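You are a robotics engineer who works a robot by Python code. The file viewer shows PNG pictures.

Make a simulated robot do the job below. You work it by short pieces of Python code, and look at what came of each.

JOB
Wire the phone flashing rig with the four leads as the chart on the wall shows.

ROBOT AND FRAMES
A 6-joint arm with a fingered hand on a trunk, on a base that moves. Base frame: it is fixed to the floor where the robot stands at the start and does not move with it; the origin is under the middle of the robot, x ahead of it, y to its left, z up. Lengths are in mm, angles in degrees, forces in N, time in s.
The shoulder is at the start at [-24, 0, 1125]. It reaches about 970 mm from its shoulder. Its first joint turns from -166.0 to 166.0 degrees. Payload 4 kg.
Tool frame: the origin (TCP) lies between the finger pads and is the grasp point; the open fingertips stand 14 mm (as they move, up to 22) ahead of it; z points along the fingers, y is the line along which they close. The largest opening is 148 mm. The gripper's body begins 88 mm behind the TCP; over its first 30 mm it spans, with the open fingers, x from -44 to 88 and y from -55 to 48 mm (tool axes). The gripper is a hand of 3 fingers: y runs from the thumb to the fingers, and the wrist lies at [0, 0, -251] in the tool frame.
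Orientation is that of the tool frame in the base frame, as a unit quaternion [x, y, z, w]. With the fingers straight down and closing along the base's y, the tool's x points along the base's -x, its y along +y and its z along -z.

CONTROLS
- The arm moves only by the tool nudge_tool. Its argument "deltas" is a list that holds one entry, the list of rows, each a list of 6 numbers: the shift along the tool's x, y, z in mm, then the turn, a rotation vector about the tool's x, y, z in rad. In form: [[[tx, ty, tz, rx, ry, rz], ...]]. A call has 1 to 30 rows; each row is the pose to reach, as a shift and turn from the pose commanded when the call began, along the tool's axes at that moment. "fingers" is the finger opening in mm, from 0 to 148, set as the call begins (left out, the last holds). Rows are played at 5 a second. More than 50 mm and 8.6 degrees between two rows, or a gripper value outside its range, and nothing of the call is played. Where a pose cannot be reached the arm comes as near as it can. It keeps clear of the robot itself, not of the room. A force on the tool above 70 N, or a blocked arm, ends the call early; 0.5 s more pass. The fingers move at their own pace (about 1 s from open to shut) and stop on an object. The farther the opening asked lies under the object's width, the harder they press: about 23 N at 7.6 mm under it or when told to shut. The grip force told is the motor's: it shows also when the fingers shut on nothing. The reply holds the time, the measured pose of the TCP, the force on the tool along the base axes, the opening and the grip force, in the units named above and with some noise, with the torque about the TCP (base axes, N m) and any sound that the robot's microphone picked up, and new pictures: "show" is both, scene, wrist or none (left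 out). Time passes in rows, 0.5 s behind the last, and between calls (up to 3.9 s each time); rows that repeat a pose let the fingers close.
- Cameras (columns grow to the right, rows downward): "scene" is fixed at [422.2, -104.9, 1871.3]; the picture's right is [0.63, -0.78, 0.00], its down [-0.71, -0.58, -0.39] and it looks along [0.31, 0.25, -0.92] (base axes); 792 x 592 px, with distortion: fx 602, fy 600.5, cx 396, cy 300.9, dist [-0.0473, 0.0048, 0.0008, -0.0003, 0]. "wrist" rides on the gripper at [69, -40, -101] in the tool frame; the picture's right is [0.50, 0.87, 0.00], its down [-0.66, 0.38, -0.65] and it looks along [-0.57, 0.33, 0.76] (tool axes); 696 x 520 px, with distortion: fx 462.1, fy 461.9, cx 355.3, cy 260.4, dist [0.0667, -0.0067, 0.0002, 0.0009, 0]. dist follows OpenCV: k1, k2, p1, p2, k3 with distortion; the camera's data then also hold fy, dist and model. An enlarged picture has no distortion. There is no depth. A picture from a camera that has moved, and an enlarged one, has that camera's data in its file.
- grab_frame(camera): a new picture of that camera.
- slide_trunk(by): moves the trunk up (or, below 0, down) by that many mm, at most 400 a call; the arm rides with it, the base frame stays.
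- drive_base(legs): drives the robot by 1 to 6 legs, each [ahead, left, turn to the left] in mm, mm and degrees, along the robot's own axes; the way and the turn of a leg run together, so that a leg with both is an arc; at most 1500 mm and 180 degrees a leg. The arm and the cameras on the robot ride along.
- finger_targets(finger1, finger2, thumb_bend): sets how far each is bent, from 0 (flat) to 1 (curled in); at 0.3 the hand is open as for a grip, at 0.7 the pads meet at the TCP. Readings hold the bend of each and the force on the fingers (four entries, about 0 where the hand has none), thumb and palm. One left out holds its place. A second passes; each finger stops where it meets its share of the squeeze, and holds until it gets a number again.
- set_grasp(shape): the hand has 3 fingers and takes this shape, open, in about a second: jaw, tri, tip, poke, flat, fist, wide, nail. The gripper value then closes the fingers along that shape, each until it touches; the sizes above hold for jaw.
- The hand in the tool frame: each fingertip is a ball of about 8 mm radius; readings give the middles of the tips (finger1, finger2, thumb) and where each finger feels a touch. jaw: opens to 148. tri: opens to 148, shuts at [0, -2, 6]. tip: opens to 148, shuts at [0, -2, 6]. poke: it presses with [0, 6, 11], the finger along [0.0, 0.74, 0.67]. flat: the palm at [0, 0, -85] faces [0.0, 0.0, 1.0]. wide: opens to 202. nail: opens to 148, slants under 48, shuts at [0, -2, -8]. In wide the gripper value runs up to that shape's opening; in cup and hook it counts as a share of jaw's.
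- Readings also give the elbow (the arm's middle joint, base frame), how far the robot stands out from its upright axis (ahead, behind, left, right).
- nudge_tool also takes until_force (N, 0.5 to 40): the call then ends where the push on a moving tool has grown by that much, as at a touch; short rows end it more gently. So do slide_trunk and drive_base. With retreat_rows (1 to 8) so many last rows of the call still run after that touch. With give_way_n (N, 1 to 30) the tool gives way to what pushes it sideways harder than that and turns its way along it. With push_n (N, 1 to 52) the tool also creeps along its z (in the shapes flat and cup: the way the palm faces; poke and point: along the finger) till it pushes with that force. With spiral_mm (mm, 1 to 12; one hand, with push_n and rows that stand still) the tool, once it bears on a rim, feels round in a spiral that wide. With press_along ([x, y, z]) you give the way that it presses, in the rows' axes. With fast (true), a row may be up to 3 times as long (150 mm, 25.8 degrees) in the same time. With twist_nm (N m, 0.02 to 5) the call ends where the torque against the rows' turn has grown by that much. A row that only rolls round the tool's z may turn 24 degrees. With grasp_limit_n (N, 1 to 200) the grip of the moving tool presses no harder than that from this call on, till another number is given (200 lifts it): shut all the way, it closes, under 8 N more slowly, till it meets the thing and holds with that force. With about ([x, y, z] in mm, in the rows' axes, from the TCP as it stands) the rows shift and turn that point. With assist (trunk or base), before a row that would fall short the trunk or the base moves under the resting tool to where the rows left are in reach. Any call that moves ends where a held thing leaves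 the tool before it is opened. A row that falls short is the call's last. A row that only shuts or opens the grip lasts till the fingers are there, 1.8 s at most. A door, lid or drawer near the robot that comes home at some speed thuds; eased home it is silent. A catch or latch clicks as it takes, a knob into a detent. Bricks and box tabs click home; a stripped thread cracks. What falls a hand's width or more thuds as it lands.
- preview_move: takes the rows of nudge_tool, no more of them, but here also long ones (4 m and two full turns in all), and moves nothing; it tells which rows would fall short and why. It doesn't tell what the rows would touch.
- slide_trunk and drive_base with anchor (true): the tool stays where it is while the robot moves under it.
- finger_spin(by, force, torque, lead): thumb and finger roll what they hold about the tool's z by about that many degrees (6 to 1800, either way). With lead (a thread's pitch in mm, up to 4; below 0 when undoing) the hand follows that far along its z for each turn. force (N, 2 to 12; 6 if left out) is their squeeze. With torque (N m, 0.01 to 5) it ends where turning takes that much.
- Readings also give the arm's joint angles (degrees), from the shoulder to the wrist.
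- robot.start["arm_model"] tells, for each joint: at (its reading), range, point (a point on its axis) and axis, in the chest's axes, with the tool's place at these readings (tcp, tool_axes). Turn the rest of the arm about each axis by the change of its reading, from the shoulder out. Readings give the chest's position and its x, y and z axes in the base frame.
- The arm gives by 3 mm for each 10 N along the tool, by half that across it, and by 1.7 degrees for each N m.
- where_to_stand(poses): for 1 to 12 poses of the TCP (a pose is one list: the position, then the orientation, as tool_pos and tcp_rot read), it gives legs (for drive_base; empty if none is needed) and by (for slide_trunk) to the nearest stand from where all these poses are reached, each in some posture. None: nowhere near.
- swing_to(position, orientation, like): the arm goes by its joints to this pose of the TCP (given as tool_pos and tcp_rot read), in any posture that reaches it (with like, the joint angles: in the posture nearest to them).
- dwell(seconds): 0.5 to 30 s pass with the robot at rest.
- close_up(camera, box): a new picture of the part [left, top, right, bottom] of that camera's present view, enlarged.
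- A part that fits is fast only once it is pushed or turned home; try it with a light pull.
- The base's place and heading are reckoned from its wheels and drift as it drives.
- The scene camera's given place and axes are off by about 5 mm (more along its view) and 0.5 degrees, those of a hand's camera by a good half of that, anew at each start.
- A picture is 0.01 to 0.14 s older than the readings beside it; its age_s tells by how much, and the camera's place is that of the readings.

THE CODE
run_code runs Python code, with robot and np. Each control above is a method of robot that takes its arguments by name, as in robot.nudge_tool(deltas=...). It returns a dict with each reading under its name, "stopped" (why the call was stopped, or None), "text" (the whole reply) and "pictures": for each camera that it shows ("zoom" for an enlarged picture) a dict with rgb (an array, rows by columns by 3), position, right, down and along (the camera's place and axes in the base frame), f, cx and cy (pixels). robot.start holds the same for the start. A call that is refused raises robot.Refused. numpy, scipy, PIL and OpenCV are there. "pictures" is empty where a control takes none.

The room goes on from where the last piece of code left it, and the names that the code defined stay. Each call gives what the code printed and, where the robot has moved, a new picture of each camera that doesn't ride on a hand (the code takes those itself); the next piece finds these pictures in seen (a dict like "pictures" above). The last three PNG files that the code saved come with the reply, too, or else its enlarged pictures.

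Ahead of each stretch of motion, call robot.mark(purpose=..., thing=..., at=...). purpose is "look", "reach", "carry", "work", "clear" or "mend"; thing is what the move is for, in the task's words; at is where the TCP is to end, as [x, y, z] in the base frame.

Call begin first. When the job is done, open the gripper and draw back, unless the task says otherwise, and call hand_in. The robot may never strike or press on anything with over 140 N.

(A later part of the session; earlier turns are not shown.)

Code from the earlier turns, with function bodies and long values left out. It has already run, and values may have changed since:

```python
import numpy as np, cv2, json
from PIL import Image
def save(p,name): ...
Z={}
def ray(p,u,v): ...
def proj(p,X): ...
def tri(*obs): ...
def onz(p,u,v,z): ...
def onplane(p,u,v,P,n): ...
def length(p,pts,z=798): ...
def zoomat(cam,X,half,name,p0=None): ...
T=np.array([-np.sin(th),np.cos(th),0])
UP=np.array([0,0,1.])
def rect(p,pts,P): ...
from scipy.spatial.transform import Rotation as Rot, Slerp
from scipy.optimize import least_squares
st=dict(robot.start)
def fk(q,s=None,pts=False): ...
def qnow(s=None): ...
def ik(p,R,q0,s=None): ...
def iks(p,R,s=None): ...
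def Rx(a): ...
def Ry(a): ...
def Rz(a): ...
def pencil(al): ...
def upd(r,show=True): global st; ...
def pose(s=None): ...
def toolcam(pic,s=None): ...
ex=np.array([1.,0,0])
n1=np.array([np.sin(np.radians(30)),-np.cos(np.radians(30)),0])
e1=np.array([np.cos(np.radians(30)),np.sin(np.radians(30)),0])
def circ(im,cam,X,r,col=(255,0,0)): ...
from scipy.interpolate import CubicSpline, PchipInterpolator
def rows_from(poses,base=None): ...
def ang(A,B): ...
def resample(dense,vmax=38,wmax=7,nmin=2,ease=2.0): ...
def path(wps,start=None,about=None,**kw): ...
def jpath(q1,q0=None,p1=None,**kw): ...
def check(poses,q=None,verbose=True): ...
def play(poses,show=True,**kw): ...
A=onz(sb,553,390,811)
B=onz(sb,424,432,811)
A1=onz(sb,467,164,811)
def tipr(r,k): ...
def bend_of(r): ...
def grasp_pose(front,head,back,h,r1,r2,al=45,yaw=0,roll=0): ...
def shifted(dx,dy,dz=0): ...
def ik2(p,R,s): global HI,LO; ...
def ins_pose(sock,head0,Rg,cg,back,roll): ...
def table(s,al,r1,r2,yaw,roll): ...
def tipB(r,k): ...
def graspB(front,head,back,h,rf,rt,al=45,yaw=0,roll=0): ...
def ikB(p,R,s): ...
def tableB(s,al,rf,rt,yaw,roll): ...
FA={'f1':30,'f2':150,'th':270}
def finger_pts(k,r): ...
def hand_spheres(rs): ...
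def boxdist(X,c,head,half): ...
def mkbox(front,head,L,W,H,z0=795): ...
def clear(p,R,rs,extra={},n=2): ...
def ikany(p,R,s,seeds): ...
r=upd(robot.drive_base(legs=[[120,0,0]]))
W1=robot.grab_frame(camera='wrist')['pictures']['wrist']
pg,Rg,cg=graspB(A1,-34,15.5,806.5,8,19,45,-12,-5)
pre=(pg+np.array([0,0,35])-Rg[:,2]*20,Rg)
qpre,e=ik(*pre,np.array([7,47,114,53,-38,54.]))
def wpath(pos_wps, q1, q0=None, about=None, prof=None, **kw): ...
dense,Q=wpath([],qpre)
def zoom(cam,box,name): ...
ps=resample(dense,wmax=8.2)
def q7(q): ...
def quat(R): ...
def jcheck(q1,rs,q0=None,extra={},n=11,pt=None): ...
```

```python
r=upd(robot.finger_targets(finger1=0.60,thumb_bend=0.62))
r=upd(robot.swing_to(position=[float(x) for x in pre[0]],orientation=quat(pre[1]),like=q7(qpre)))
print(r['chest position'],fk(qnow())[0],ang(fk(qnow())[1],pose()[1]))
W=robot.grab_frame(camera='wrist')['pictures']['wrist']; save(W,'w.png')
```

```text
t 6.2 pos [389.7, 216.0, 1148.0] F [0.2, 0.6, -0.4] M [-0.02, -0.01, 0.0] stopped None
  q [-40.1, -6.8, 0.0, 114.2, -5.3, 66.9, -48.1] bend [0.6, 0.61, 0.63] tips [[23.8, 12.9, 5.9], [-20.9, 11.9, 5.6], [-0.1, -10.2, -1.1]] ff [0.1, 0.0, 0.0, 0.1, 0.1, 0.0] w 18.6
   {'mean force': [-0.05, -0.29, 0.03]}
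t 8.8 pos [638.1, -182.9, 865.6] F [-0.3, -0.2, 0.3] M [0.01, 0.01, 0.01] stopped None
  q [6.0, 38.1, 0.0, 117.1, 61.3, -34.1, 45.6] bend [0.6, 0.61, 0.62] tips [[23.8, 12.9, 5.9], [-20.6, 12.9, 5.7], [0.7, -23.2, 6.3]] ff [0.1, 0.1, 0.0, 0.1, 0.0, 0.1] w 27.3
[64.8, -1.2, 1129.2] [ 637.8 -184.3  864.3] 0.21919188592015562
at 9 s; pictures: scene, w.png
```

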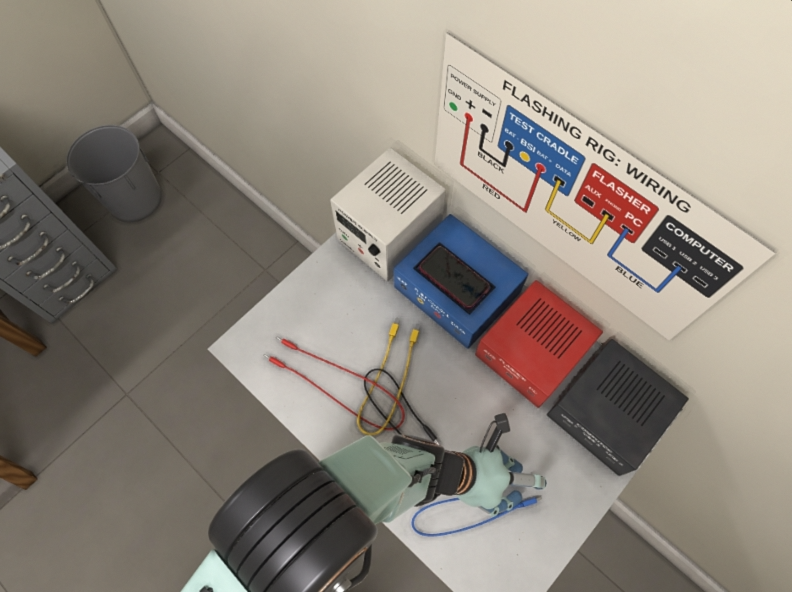

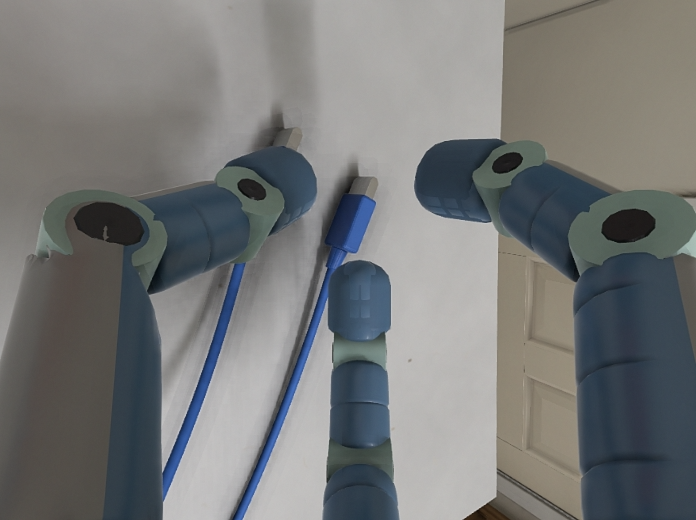

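```python
zoom('wrist',[250,110,440,280],'w2_blue')
r=upd(robot.finger_targets(finger1=1.0))
r=upd(robot.finger_targets(finger2=0.675))
W=robot.grab_frame(camera='wrist')['pictures']['wrist']; save(W,'w.png')
zoom('scene',[470,440,570,530],'s2_blue')
```

```text
t 10.1 pos [638.3, -182.7, 865.1] F [-0.1, 0.4, 0.1] M [-0.01, 0.0, -0.01] stopped None
  q [5.9, 38.2, 0.0, 117.1, 61.2, -34.4, 45.6] bend [0.88, 0.61, 0.63] tips [[-15.4, -8.8, -21.4], [-20.6, 12.9, 5.7], [0.7, -23.2, 6.3]] ff [0.0, 0.0, 0.0, 0.1, 0.1, 0.0] w 19.5
   {'mean force': [0.24, -0.07, -0.03]}
t 11.4 pos [638.3, -182.7, 865.1] F [0.9, 0.3, -0.1] M [0.0, 0.02, 0.0] stopped None
  q [5.9, 38.2, 0.0, 117.1, 61.2, -34.4, 45.6] bend [1.0, 0.67, 0.63] tips [[-18.1, -10.2, -45.3], [-11.6, 6.9, 5.9], [0.5, -16.2, -0.8]] ff [0.0, 0.1, 0.0, 0.0, 0.0, 0.1] w 33.2
   {'mean force': [-0.19, 0.23, 0.16]}
at 11 s; pictures: scene, w2_blue.png, w.png, s2_blue.png
```

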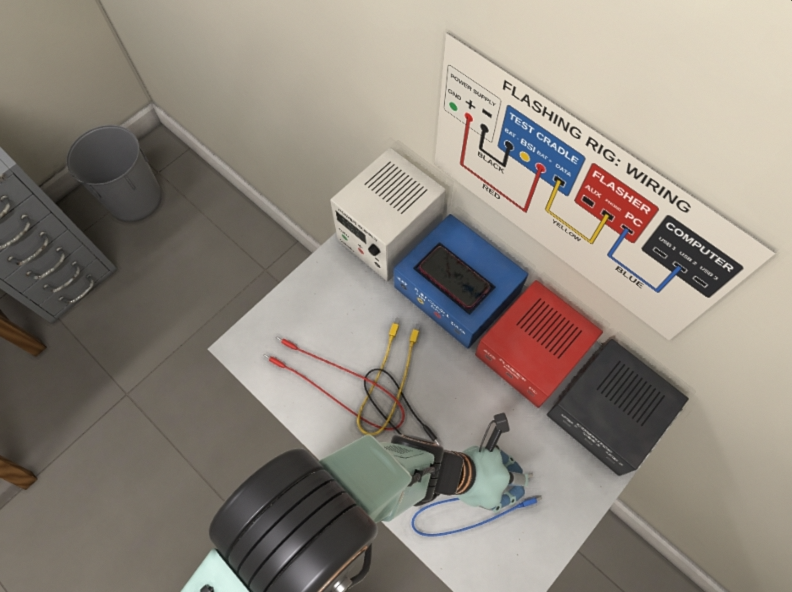

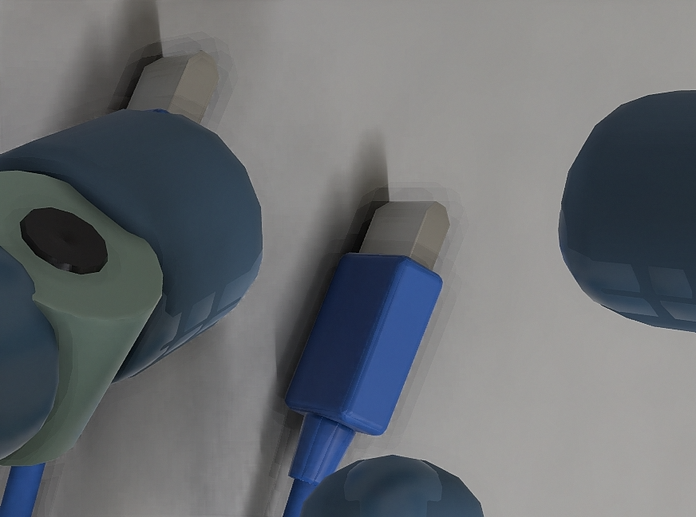

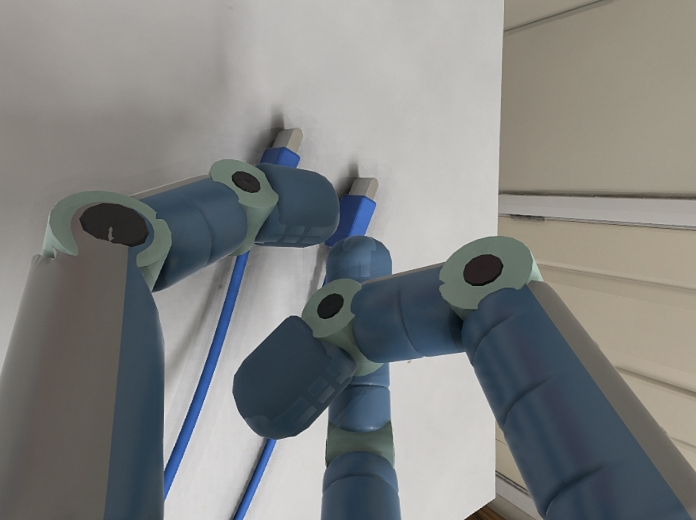

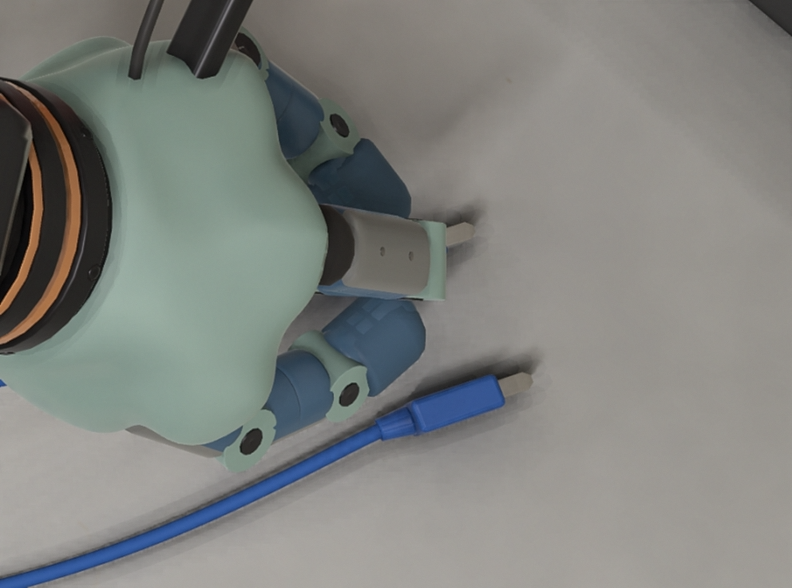

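```python
r=upd(robot.dwell(seconds=0.5))
W=robot.grab_frame(camera='wrist')['pictures']['wrist']; save(W,'w.png')
wb=Z['w2_blue']; sb=Z['s_blue']
print(tri((wb,407,261),(sb,546,369)),tri((wb,441,279),(sb,559,411)),tri((wb,347,411),(sb,419,413)),tri((wb,385,432),(sb,432,453)))
print(onz(wb,424,269,811),onz(wb,366,421,811),A,B)
```

```text
t 11.9 pos [638.3, -182.7, 865.1] F [-0.2, -0.4, -0.1] M [0.02, -0.04, -0.02] stopped None
  q [5.9, 38.2, 0.0, 117.1, 61.2, -34.4, 45.6] bend [1.0, 0.67, 0.63] tips [[-18.1, -10.2, -45.3], [-11.6, 6.9, 5.9], [-0.4, -15.0, -1.1]] ff [0.0, 0.0, 0.0, 0.1, 0.0, 0.0] w 32.9
   {'mean force': [0.14, -0.17, -0.06]}
(array([ 641.1, -229.3,  809. ]), [2.3, 2.3]) (array([ 637.2, -235.3,  808.1]), [1.8, 1.8]) (array([ 621.6, -216.2,  809.3]), [1.5, 1.5]) (array([ 617.5, -221.7,  809.8]), [1.4, 1.4])
[ 638.  -229.1  811. ] [ 619.  -216.9  811. ] [ 640.5 -233.1  811. ] [ 620.4 -219.5  811. ]
at 12 s; pictures: scene, w.png
```

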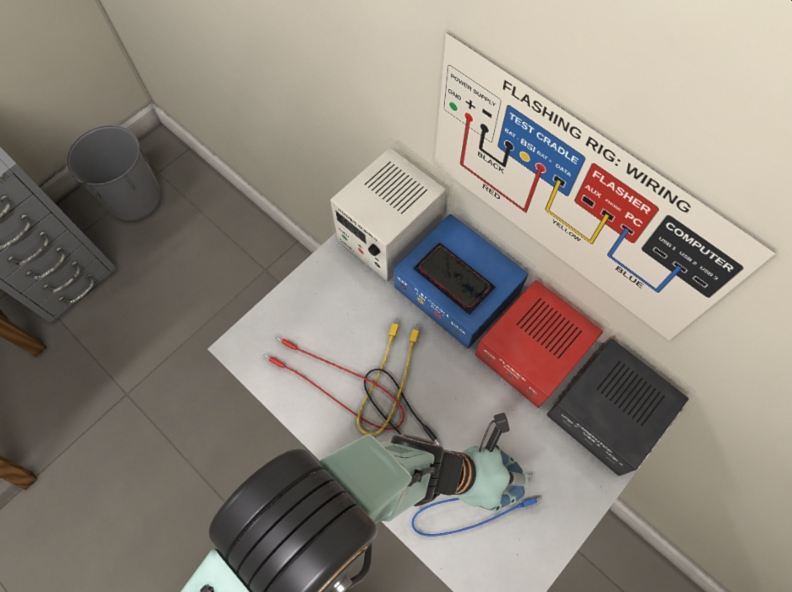

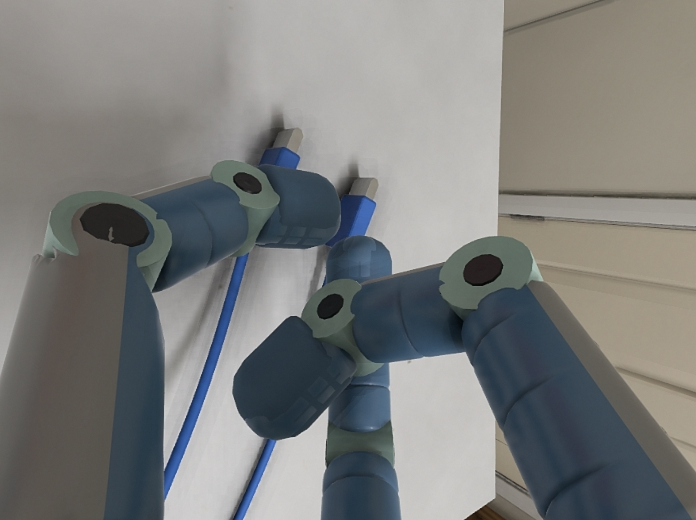

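```python
r=upd(robot.finger_targets(thumb_bend=0.61)); print(r['text'])
W=robot.grab_frame(camera='wrist')['pictures']['wrist']; save(W,'w.png')
```

```text
t 12.7 pos [638.3, -182.7, 865.1] F [-0.9, -0.5, -0.4] M [-0.01, -0.01, 0.04] stopped None
  q [5.9, 38.2, 0.0, 117.1, 61.2, -34.4, 45.6] bend [1.0, 0.67, 0.62] tips [[-18.1, -10.2, -45.3], [-11.6, 6.9, 5.9], [0.1, -16.6, -1.3]] ff [0.1, 0.0, 0.0, 0.0, 0.0, 0.0] w 33.0
   {'mean force': [-0.25, 0.14, -0.3]}
time: 12.7
tool_pos: [638.3, -182.7, 865.1]
tcp_rot: [0.897, -0.216, 0.308, 0.233]
ft_force: [-0.9, -0.5, -0.4]
mean force: [-0.25, 0.14, -0.3]
wrist_torque: [-0.01, -0.01, 0.04]
gripper_width: 33.0
finger_force: 0.1
shape: fingers
bend: [1.0, 0.67, 0.62]
finger forces: [0.1, 0.0, 0.0, 0.0, 0.0, 0.0]
fingertips: [[-18.1, -10.2, -45.3], [-11.6, 6.9, 5.9], [0.1, -16.6, -1.3]]
joint angles: [5.9, 38.2, 0.0, 117.1, 61.2, -34.4, 45.6]
elbow: [385.0, -27.4, 1357.5]
trunk travel left (down, up): [-275.0, 42.0]
robot x, y, heading: [121.1, 0.2, 0.2]
stands out: [563.0, 278.0, 347.0, 260.0]
chest position: [64.8, -1.3, 1129.2]
chest axes: [[0.9912, 0.0016, -0.1322], [-0.0016, 1.0, 0.0], [0.1322, 0.0002, 0.9912]]
at 13 s; pictures: scene, w.png
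```

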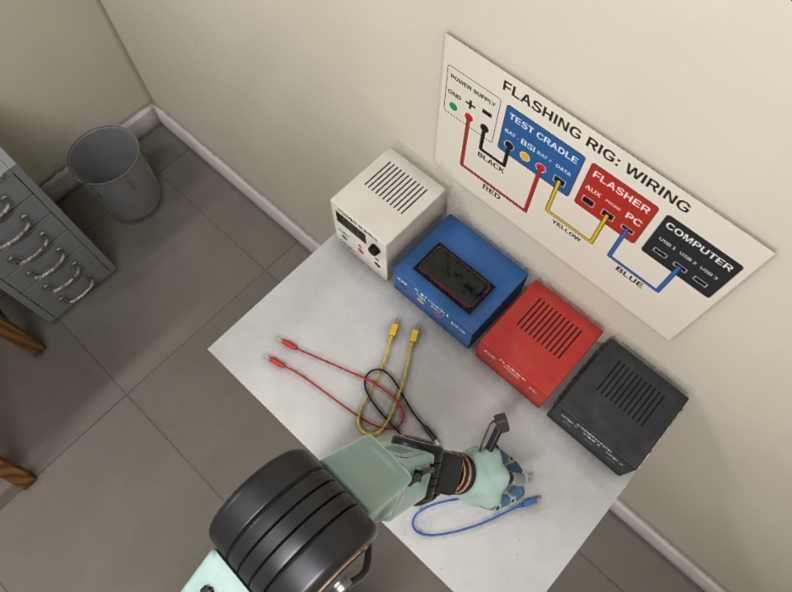

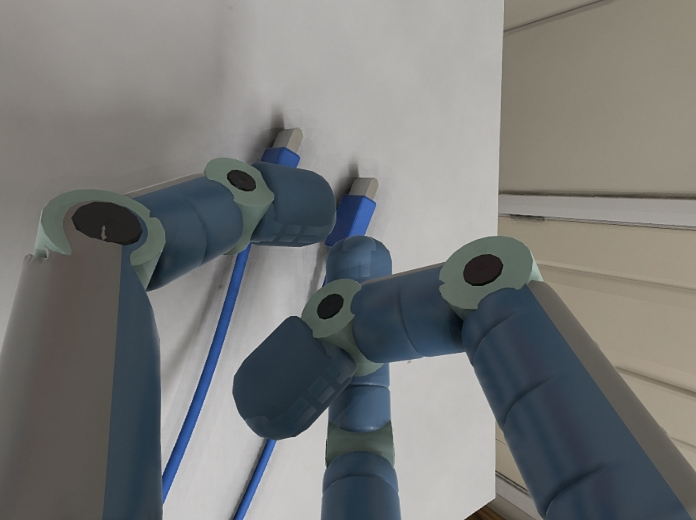

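```python
r=upd(robot.finger_targets(thumb_bend=0.57))
r=upd(robot.dwell(seconds=0.5))
W=robot.grab_frame(camera='wrist')['pictures']['wrist']; save(W,'w.png')
```

```text
t 13.6 pos [638.3, -182.7, 865.1] F [-0.5, 0.2, -0.5] M [-0.02, 0.0, 0.03] stopped None
  q [5.9, 38.2, 0.0, 117.1, 61.2, -34.4, 45.6] bend [1.0, 0.67, 0.57] tips [[-18.1, -10.2, -45.3], [-11.6, 6.9, 5.9], [0.4, -25.4, -1.0]] ff [0.1, 0.1, 0.0, 0.1, 0.1, 0.0] w 34.3
   {'mean force': [-0.07, 0.03, 0.16]}
t 14.1 pos [638.3, -182.7, 865.1] F [0.5, 0.2, 0.3] M [-0.04, -0.02, -0.01] stopped None
  q [5.9, 38.2, 0.0, 117.1, 61.2, -34.4, 45.6] bend [1.0, 0.67, 0.57] tips [[-18.1, -10.2, -45.3], [-11.6, 6.9, 5.9], [0.4, -25.4, -1.0]] ff [0.1, 0.1, 0.1, 0.0, 0.1, 0.0] w 34.4
   {'mean force': [-0.2, 0.1, 0.04]}
at 14 s; pictures: scene, w.png
```

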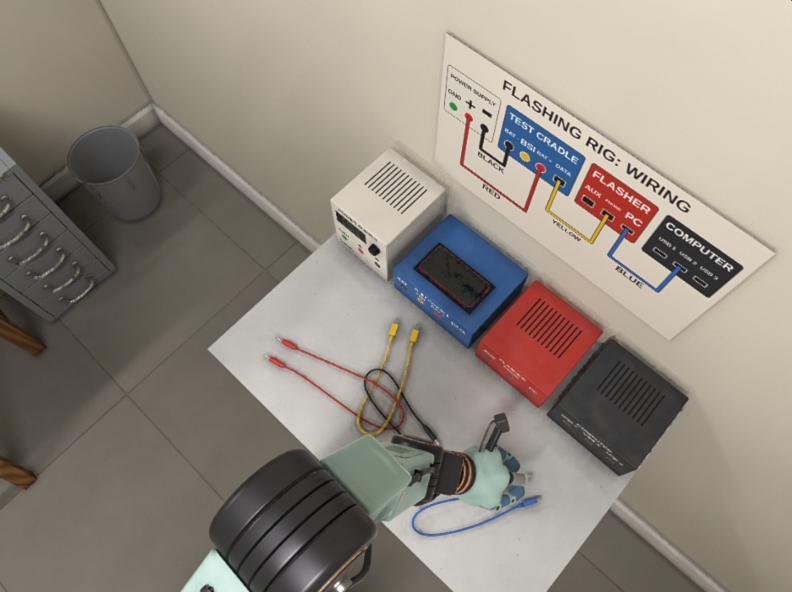

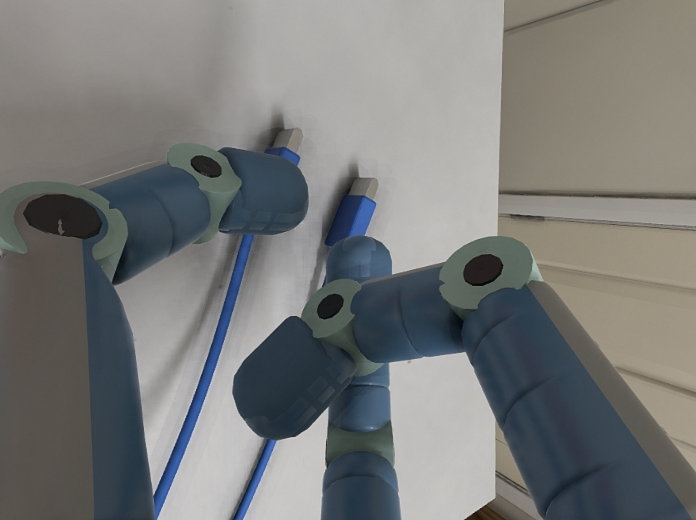

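```python
TC=toolcam(W)
for nm,u,v in [('thumb PIP',62-4,217),('thumb DIP',206-4,166)]: print(nm,onplane(TC,u,v,ex*8.5,ex))
for nm,u,v in [('f1 PIP',483-4,269),('f1 DIP',330-4,306)]:
    X=onplane(TC,u,v,n1*8.5,n1); print(nm,round(X@e1,1),round(X[2],1))
CAL=np.array([0,0,0,0,-0.45,0.])  # dx,dy,dz (camera axes, mm), rx,ry,rz (deg)
def cal(pic,c=None):
    c=CAL if c is None else c
    if pic.get('cam','wrist')!='wrist': return pic
    o=dict(pic); M=np.c_[pic['right'],pic['down'],pic['along']]
    o['position']=np.array(pic['position'])+M@c[:3]; M=M@Rot.from_rotvec(np.radians(c[3:])).as_matrix()
    o['right'],o['down'],o['along']=M.T; return o
def boxedges(x0,x1,w,h,w1=None,h1=None):
    w1=w if w1 is None else w1; h1=h if h1 is None else h1
    a=[np.array([x0,sy*w/2,sz*h/2]) for sy,sz in[(1,1),(1,-1),(-1,-1),(-1,1)]]
    b=[np.array([x1,sy*w1/2,sz*h1/2]) for sy,sz in[(1,1),(1,-1),(-1,-1),(-1,1)]]
    return [(a[i],a[(i+1)%4]) for i in range(4)]+[(b[i],b[(i+1)%4]) for i in range(4)]+list(zip(a,b))
MOD={'blue':boxedges(-24.5,0,8,16)+boxedges(0,6.5,4.5,12)+boxedges(6.5,9,4.5,12,1.5,9),
     'yel':boxedges(-24,0,11,15)+boxedges(0,9.5,8,12)+boxedges(9.5,12,8,12,5,9)}
def draw(pic,items,name,k=1):
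    im=cv2.resize(pic['rgb'],None,fx=k,fy=k,interpolation=cv2.INTER_CUBIC).copy()
    for edges,p,R in items:
        for a,b in edges:
            u=(proj(pic,p+R@a)+.5)*k-.5;v=(proj(pic,p+R@b)+.5)*k-.5
            cv2.line(im,tuple(int(x*16) for x in u),tuple(int(x*16) for x in v),(255,60,60),1,cv2.LINE_AA,4)
    Image.fromarray(im).save(name)
wb=cal(Z['w2_blue'])
print(proj(cal(W),pose()[0]+pose()[1]@np.array([-20.8,12,6])),proj(W,pose()[0]+pose()[1]@np.array([-20.8,12,6])))
pts=[((-0.5,3.5,7.5),(407,261)),((-0.5,-3.7,7.7),(442,278)),((-24,3.5,7.5),(347,411)),((-24.2,-3.7,7.7),(385,433)),((-24.2,3.7,-7.7),(286,404)),((-0.3,3.7,-7.7),(345,254))]
def f(x): return np.concatenate([proj(wb,x[:3]+Rz(x[3])@np.array(a))-np.array(b) for a,b in pts])
s=least_squares(f,[640,-233,803,-34]); print(s.x,s.fun)
s2=least_squares(lambda x:f(np.array([x[0],x[1],803,x[2]])),[640,-233,-34]); print(s2.x,s2.fun)
c2=np.array([s2.x[0],s2.x[1],803]); c1=c2+(A1-A)
draw(wb,[(MOD['blue'],c2,Rz(s2.x[2])),(MOD['blue'],c1,Rz(s2.x[2]))],'o.png')
```

```text
thumb PIP [  8.5 -56.8 -42.1]
thumb DIP [  8.5 -42.1 -13.4]
f1 PIP 30.2 -39.0
f1 DIP -2.3 -32.7
[358.7 282.6] [355.1 282.6]
[ 637.9 -231.6  797.6  -32.8] [-1.7 -2.4  0.9  1.6 -1.3  2.4 -0.6 -0.1  2.2 -1.6  0.8  0.1]
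[ 638.9 -228.2  -33.1] [-0.1 -5.1  3.6 -0.2 -2.2  4.7 -0.3  2.9 -0.5  0.2  0.5 -2.5]
at 14 s; pictures: o.png
```

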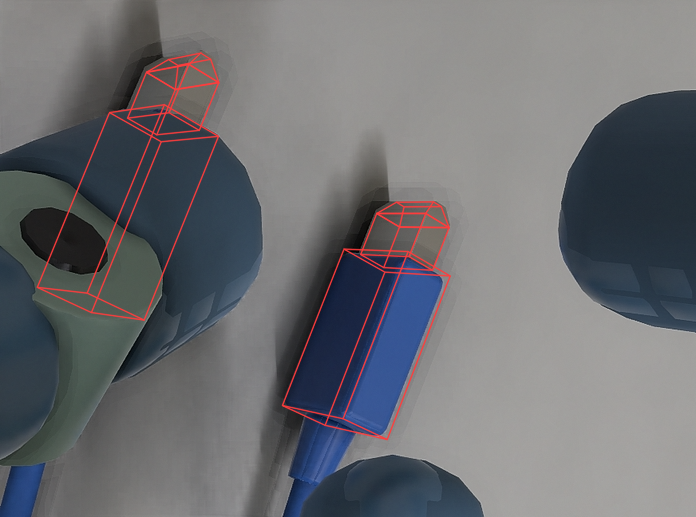

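```python
def finger_pts(k,r):
    e=np.array([np.cos(np.radians(FA[k])),np.sin(np.radians(FA[k])),0]); zz=np.array([0,0,1.])
    if r is None: J=[(37,-90),(30,-39),(-2.3,-32.7),(-22,-44)]
    elif isinstance(r,tuple):
        r=r[0]; J=[(37,-90),(56.8+.6*(r-25.4),-42.1-.15*(r-25.4)),(42.1+.9*(r-25.4),-13.4),(r,-1)]
    else:
        s=(r-16)/20.5; J=[(37,-90),(48.3+12.3*s,-39.2-3.3*s),(34.3+18.5*s,-9.1-1.2*s),(r,6)]
    return [e*a+zz*b for a,b in J]
def pinch(front,head,back,h,tR,tL,al=45,yaw=0,roll=0):
    tR,tL=np.array(tR,float),np.array(tL,float); c=(tR+tL)/2; u=(tR-tL)/np.linalg.norm(tR-tL)
    z=np.array([0,0,1.])-u*u[2]; z/=np.linalg.norm(z); P=np.c_[u,np.cross(z,u),z]
    R=Rz(head+yaw)@Rx(roll)@pencil(al)@P.T
    X=np.array([front[0],front[1],0])+Rz(head)@np.array([-back,0,0]); X[2]=h
    return X-R@c,R,c
c1=c1+np.array([-0.4,-1.5,0]); print(c1)
for al,yaw,roll in [(45,0,0),(42,0,3),(40,0,3)]:
    pg,Rg,cg=pinch(c1,-33.5,16,806,tipB(9,'f2'),[0,-17,-1],al,yaw,roll)
    print(al,yaw,roll,'tips',pg+Rg@tipB(9,'f2'),pg+Rg@np.array([0,-17,-1]),ang(Rg,pose()[1]))
    print(' pick',clear(pg,Rg,{'f1':None,'f2':13.5,'th':(25.4,)},{'P2':mkbox(c2,-34,-24,8,16)}))
    pi,Ri=ins_pose([778.5,-121,838],-33.5,Rg,cg,16,90); pi=pi+T*3
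    print(' ins',Ri[:,2].round(2).tolist(),clear(pi,Ri,{'f1':None,'f2':9,'th':(17,)}),ikany(pi,Ri,st,[[20,60,90,120,70,0]]))
pg,Rg,cg=pinch(c1,-33.5,16,806,tipB(9,'f2'),[0,-17,-1],42,0,3)
r=play(path([(pg+UP*18,Rg)],vmax=15))
W=robot.grab_frame(camera='wrist')['pictures']['wrist']
w3=zoom('wrist',[250,130,440,300],'w3_blue')
draw(cal(w3),[(MOD['blue'],c2,Rz(-33.1)),(MOD['blue'],c1,Rz(-33.1))],'o.png')
```

```text
[ 660.8 -196.4  803. ]
45 0 0 tips [ 640.9 -197.5  806. ] [ 654.1 -177.6  806. ] 9.719143244751027
 pick {'table': [(-1.7, 'thdist1.0'), (-1.0, 'thmid1.0'), (0.7, 'f2dist1.0'), (4.8, 'f2mid1.0'), (10.5, 'thprox1.0')], 'P2': (6.0, 'f2dist0.4')}
 ins [0.72, 0.63, -0.29] {'table': [(7.3, 'f2mid0.0'), (7.3, 'f2prox1.0'), (12.0, 'f2dist0.0'), (21.0, 'body-95'), (34.8, 'f1mid0.0')], 'flasher': (6.9, 'f2dist1.0'), 'comp': (10.1, 'f1mid0.0')} [([29, 67, 79, 101, 69, 9], 0)]
42 0 3 tips [ 640.9 -197.5  805.4] [ 654.1 -177.6  806.6] 8.043546036214334
 pick {'table': [(-0.6, 'thdist1.0'), (0.0, 'f2dist1.0'), (1.5, 'thmid1.0'), (4.7, 'f2mid1.0'), (15.1, 'thprox1.0')], 'P2': (5.9, 'f2dist0.4')}
 ins [0.69, 0.68, -0.26] {'table': [(6.1, 'f2mid0.0'), (6.1, 'f2prox1.0'), (11.7, 'f2dist0.0'), (16.6, 'body-95'), (31.9, 'f1mid0.0')], 'flasher': (6.9, 'f2dist1.0'), 'comp': (7.2, 'f1mid0.0')} [([29, 69, 74, 98, 72, 13], 0)]
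40 0 3 tips [ 640.9 -197.5  805.4] [ 654.1 -177.6  806.6] 9.277676692501922
 pick {'table': [(-0.6, 'thdist1.0'), (0.1, 'f2dist1.0'), (1.8, 'thmid1.0'), (5.6, 'f2mid1.0'), (16.1, 'thprox1.0')], 'P2': (5.8, 'f2dist0.4')}
 ins [0.66, 0.71, -0.25] {'table': [(6.0, 'f2mid0.0'), (6.0, 'f2prox1.0'), (11.7, 'f2dist0.0'), (16.5, 'body-95'), (31.9, 'f1mid0.0')], 'flasher': (6.9, 'f2dist1.0'), 'comp': (5.3, 'f1mid0.0')} [([30, 70, 72, 96, 73, 15], 0)]
t 15.6 pos [645.0, -191.5, 830.1] F [0.2, -0.5, 0.4] M [0.0, 0.01, 0.01] stopped None
  q [6.2, 43.7, 0.0, 111.1, 68.6, -33.4, 31.7] bend [1.0, 0.67, 0.57] tips [[-18.1, -10.2, -45.3], [-11.6, 6.9, 5.9], [0.4, -25.4, -1.0]] ff [0.1, 0.0, 0.1, 0.0, 0.0, 0.0] w 34.4
   {"joints allow a turn about the tool's z of": [140.0, -200.0]}
at 16 s; pictures: scene, w3_blue.png, o.png
```

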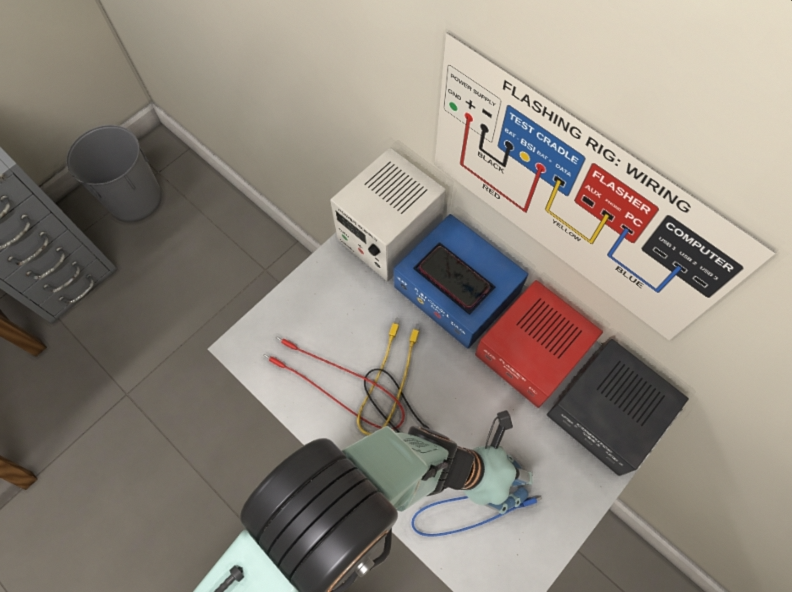

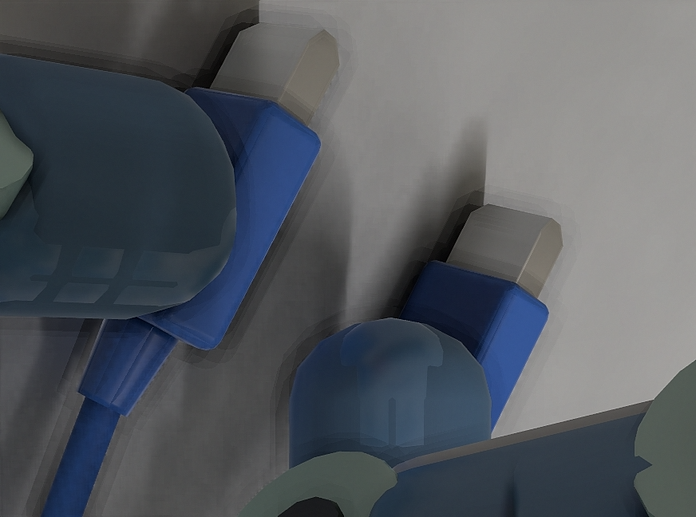

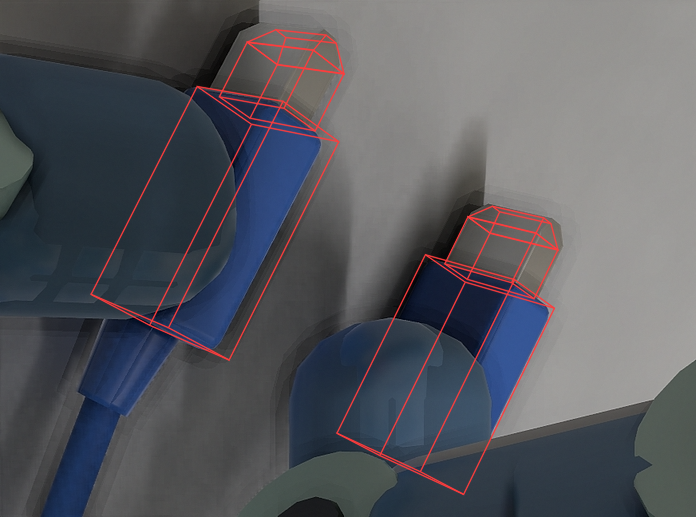

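```python
c1=np.array([661.3,-195.3,803])
pg,Rg,cg=pinch(c1,-33.5,16,805,tipB(9,'f2'),[0,-17,-1],42,0,3)
r=play(path([(pg,Rg)],vmax=4),until_force=2.5); print(pg, r['text'])
w3=zoom('wrist',[250,130,440,300],'w4_blue')
draw(cal(w3),[(MOD['blue'],c2,Rz(-33.1)),(MOD['blue'],c1,Rz(-33.1))],'o.png')
p,R=pose(); print([p+R@np.array(t) for t in st['fingertips']])
zoom('scene',[480,450,560,520],'s3_blue')
```

```text
t 17.3 pos [646.3, -192.5, 816.8] F [0.6, -0.1, 0.0] M [-0.01, 0.0, -0.01] stopped stopped in row 6: the force on the tool changed by as much as was asked; the commanded pose now lies on the row's line, as far along as the tool got
  q [6.3, 45.5, 0.0, 110.3, 66.6, -33.6, 34.2] bend [1.0, 0.67, 0.56] tips [[-18.1, -10.2, -45.3], [-11.4, 7.3, 5.5], [0.0, -24.1, -4.2]] ff [0.0, 0.4, 0.0, 0.0, 0.1, 0.1] w 32.2
   {'touch': [None, [-12.1, 2.5, 15.1], None], "joints allow a turn about the tool's z of": [130.0, -200.0], 'stopped in row 6': "the force on the tool changed by as much as was asked; the commanded pose now lies on the row's line, as far along as the tool got"}
[ 647.3 -190.8  811.4] time: 17.3
tool_pos: [646.3, -192.5, 816.8]
tcp_rot: [0.913, -0.172, 0.264, 0.259]
ft_force: [0.6, -0.1, 0.0]
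wrist_torque: [-0.01, 0.0, -0.01]
gripper_width: 32.2
finger_force: 0.2
shape: fingers
bend: [1.0, 0.67, 0.56]
finger forces: [0.0, 0.4, 0.0, 0.0, 0.1, 0.1]
fingertips: [[-18.1, -10.2, -45.3], [-11.4, 7.3, 5.5], [0.0, -24.1, -4.2]]
touch: [-, [-12.1, 2.5, 15.1], -]
joint angles: [6.3, 45.5, 0.0, 110.3, 66.6, -33.6, 34.2]
elbow: [414.2, -33.1, 1318.5]
joints allow a turn about the tool's z of: [130.0, -200.0]
trunk travel left (down, up): [-275.0, 42.0]
robot x, y, heading: [121.1, 0.2, 0.2]
stands out: [583.0, 278.0, 347.0, 260.0]
chest position: [64.7, -1.2, 1129.2]
chest axes: [[0.9912, 0.0016, -0.1322], [-0.0016, 1.0, 0.0], [0.1322, 0.0003, 0.9912]]
stopped in row 6: the force on the tool changed by as much as was asked; the commanded pose now lies on the row's line, as far along as the tool got
[array([ 618.6, -155.5,  835.5]), array([ 636. , -199.5,  809.1]), array([ 655.5, -170.7,  810.6])]
at 17 s; pictures: scene, w4_blue.png, o.png, s3_blue.png
```

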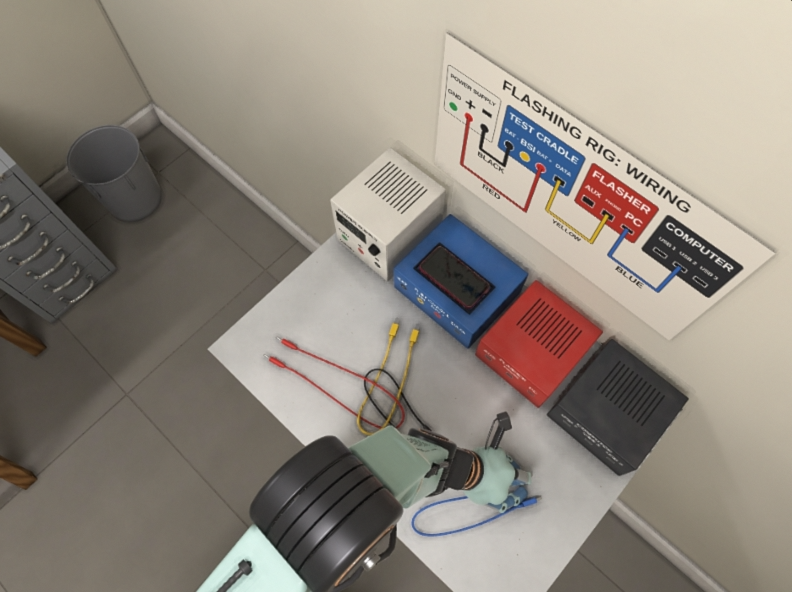

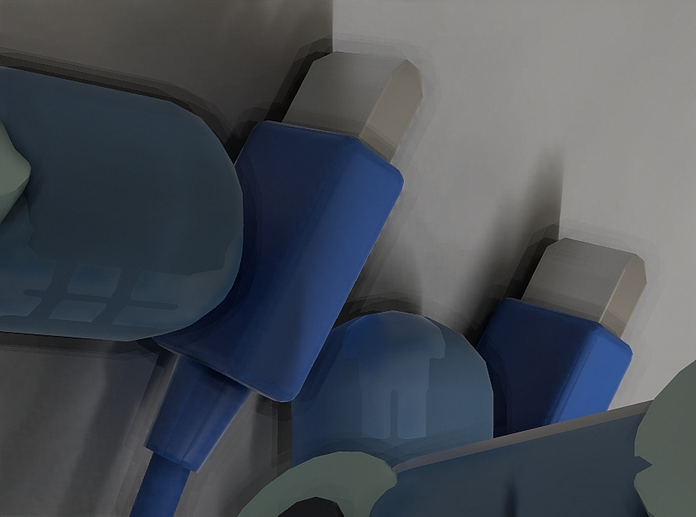

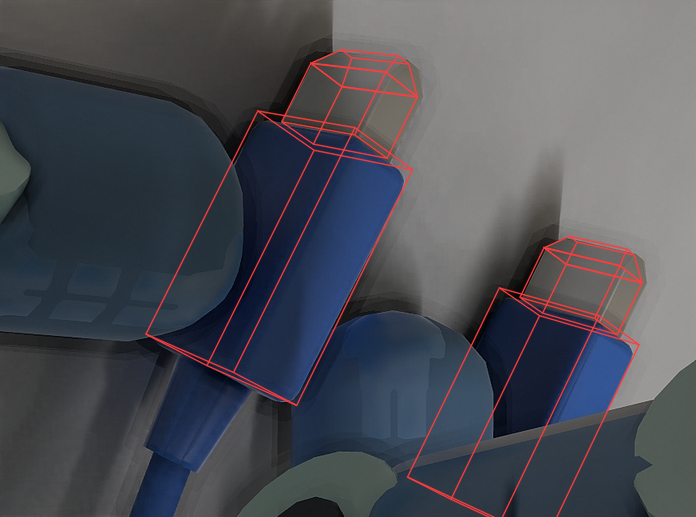

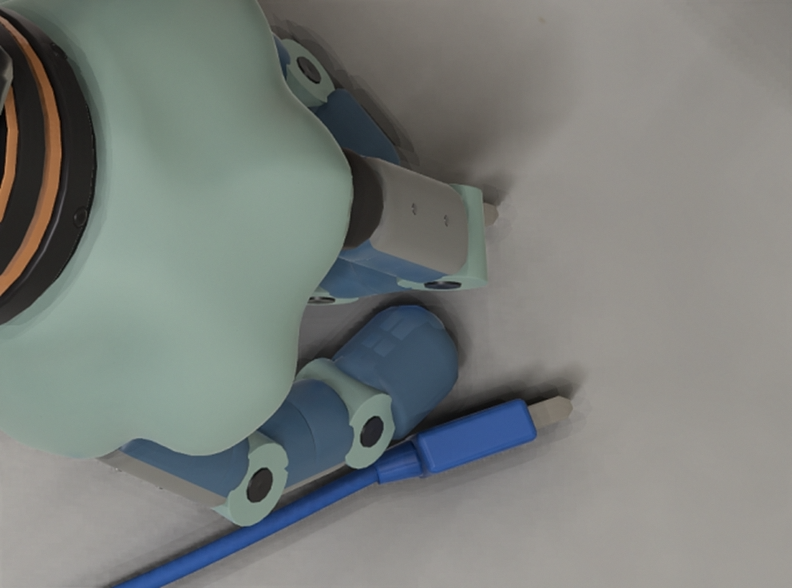

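```python
p,R=pose(); print(R.round(2).tolist()); X=p+R@np.array([-12.1,2.5,15.1]); print(X, Rz(33.1)@(X-c1), Rz(33.1)@(X-c2))
for t in st['fingertips']: print(Rz(33.1)@(p+R@np.array(t)-c1))
W=robot.grab_frame(camera='wrist')['pictures']['wrist']; save(W,'w.png')
w5=zoom('wrist',[150,110,400,297],'w5'); im=w5['rgb'].copy(); tz=toolcam(cal(w5))
for t in st['fingertips'][1:]: circ(im,tz,t,8)
circ(im,tz,[-12.1,2.5,15.1],.7,(0,255,0))
Image.fromarray(im).save('w5.png')
```

```text
[[0.8, -0.45, 0.39], [-0.18, -0.81, -0.56], [0.57, 0.38, -0.73]]
[ 641.4 -200.9  799.9] [-13.6 -15.5  -3.1] [-12.8  24.2  -3.1]
[-57.5  10.   32.5]
[-18.9 -17.3   6.1]
[-18.3  17.5   7.6]
at 17 s; pictures: w.png, w5.png
```

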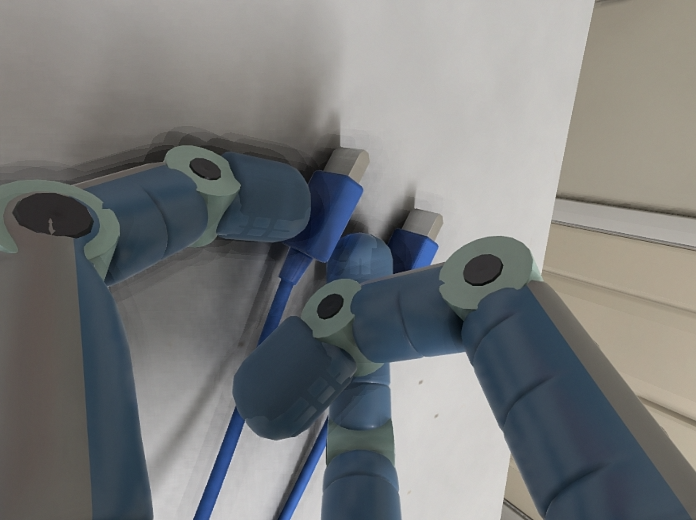

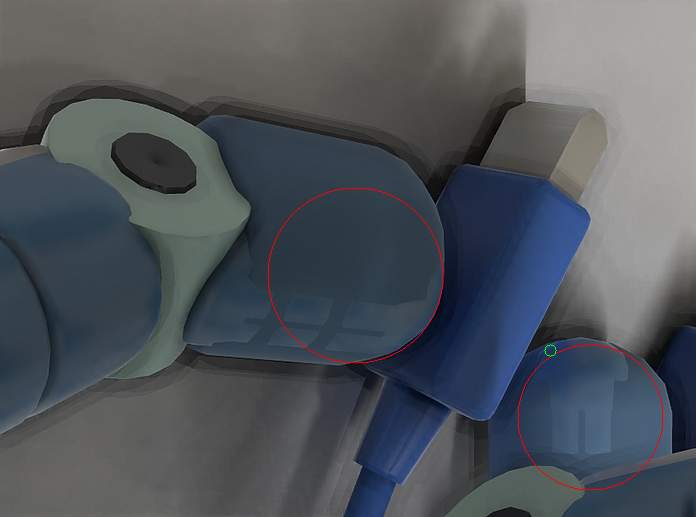

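```python
def rel(c,head):
    p,R=pose(); return [(Rz(-head)@(p+R@np.array(t)-c)).round(1).tolist() for t in st['fingertips']]
r=upd(robot.finger_targets(finger2=0.695,thumb_bend=0.595)); print(rel(c1,-33.1))
p,R=pose()
r=play(path([(p-UP*6,R)],vmax=1.5),until_force=4); print(rel(c1,-33.1))
w5=zoom('wrist',[190,120,440,307],'w5')
```

```text
t 18.2 pos [646.4, -192.5, 816.6] F [0.3, 0.1, 0.2] M [0.0, 0.01, 0.0] stopped None
  q [6.3, 45.5, 0.0, 110.3, 66.6, -33.6, 34.2] bend [1.0, 0.69, 0.6] tips [[-18.1, -10.2, -45.3], [-8.3, 4.3, 6.0], [0.1, -18.8, -2.5]] ff [0.1, 0.0, 0.0, 0.0, 0.1, 0.0] w 32.8
   {'mean force': [-0.19, 0.01, 0.33]}
[[-57.4, 10.1, 32.3], [-16.3, -13.7, 6.1], [-16.7, 12.2, 8.3]]
t 19.8 pos [648.0, -192.2, 816.7] F [-0.3, -0.3, 5.7] M [-0.01, -0.02, 0.0] stopped stopped in row 5: the force on the tool changed by as much as was asked; the commanded pose now lies on the row's line, as far along as the tool got
  q [6.2, 45.7, 0.0, 110.2, 66.4, -33.8, 34.5] bend [1.0, 0.69, 0.58] tips [[-18.1, -10.2, -45.3], [-8.3, 4.3, 6.0], [0.4, -21.0, -4.4]] ff [0.0, 5.3, 0.1, 0.0, 0.0, 0.0] w 31.0
   {'touch': [None, [-8.7, 0.0, 16.0], None], "joints allow a turn about the tool's z of": [130.0, -200.0], 'stopped in row 5': "the force on the tool changed by as much as was asked; the commanded pose now lies on the row's line, as far along as the tool got"}
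[[-56.2, 11.4, 32.2], [-15.1, -12.6, 6.3], [-16.6, 15.9, 9.0]]
at 20 s; pictures: scene, w5.png
```

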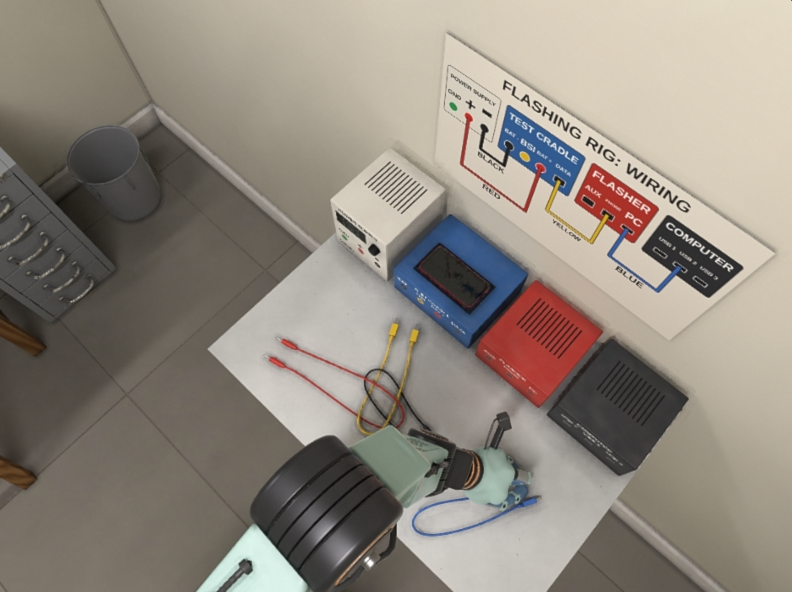

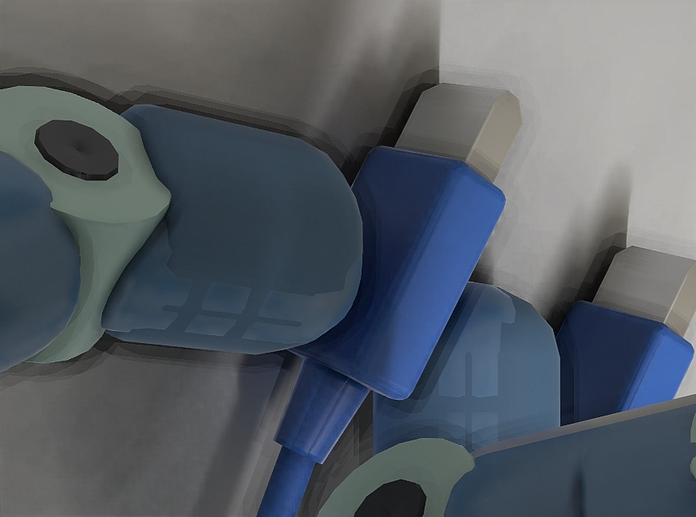

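```python
Wc=robot.grab_frame(camera='wrist')['pictures']['wrist']; Wc['st']=st; Wc['cam']='wrist'; Z['Wc']=Wc
zoom('wrist',[0,110,290,327],'w6'); zoom('scene',[480,450,560,520],'s4'); zoom('wrist',[290,220,560,422],'w7')
```

```text
at 20 s; pictures: w6.png, s4.png, w7.png
```

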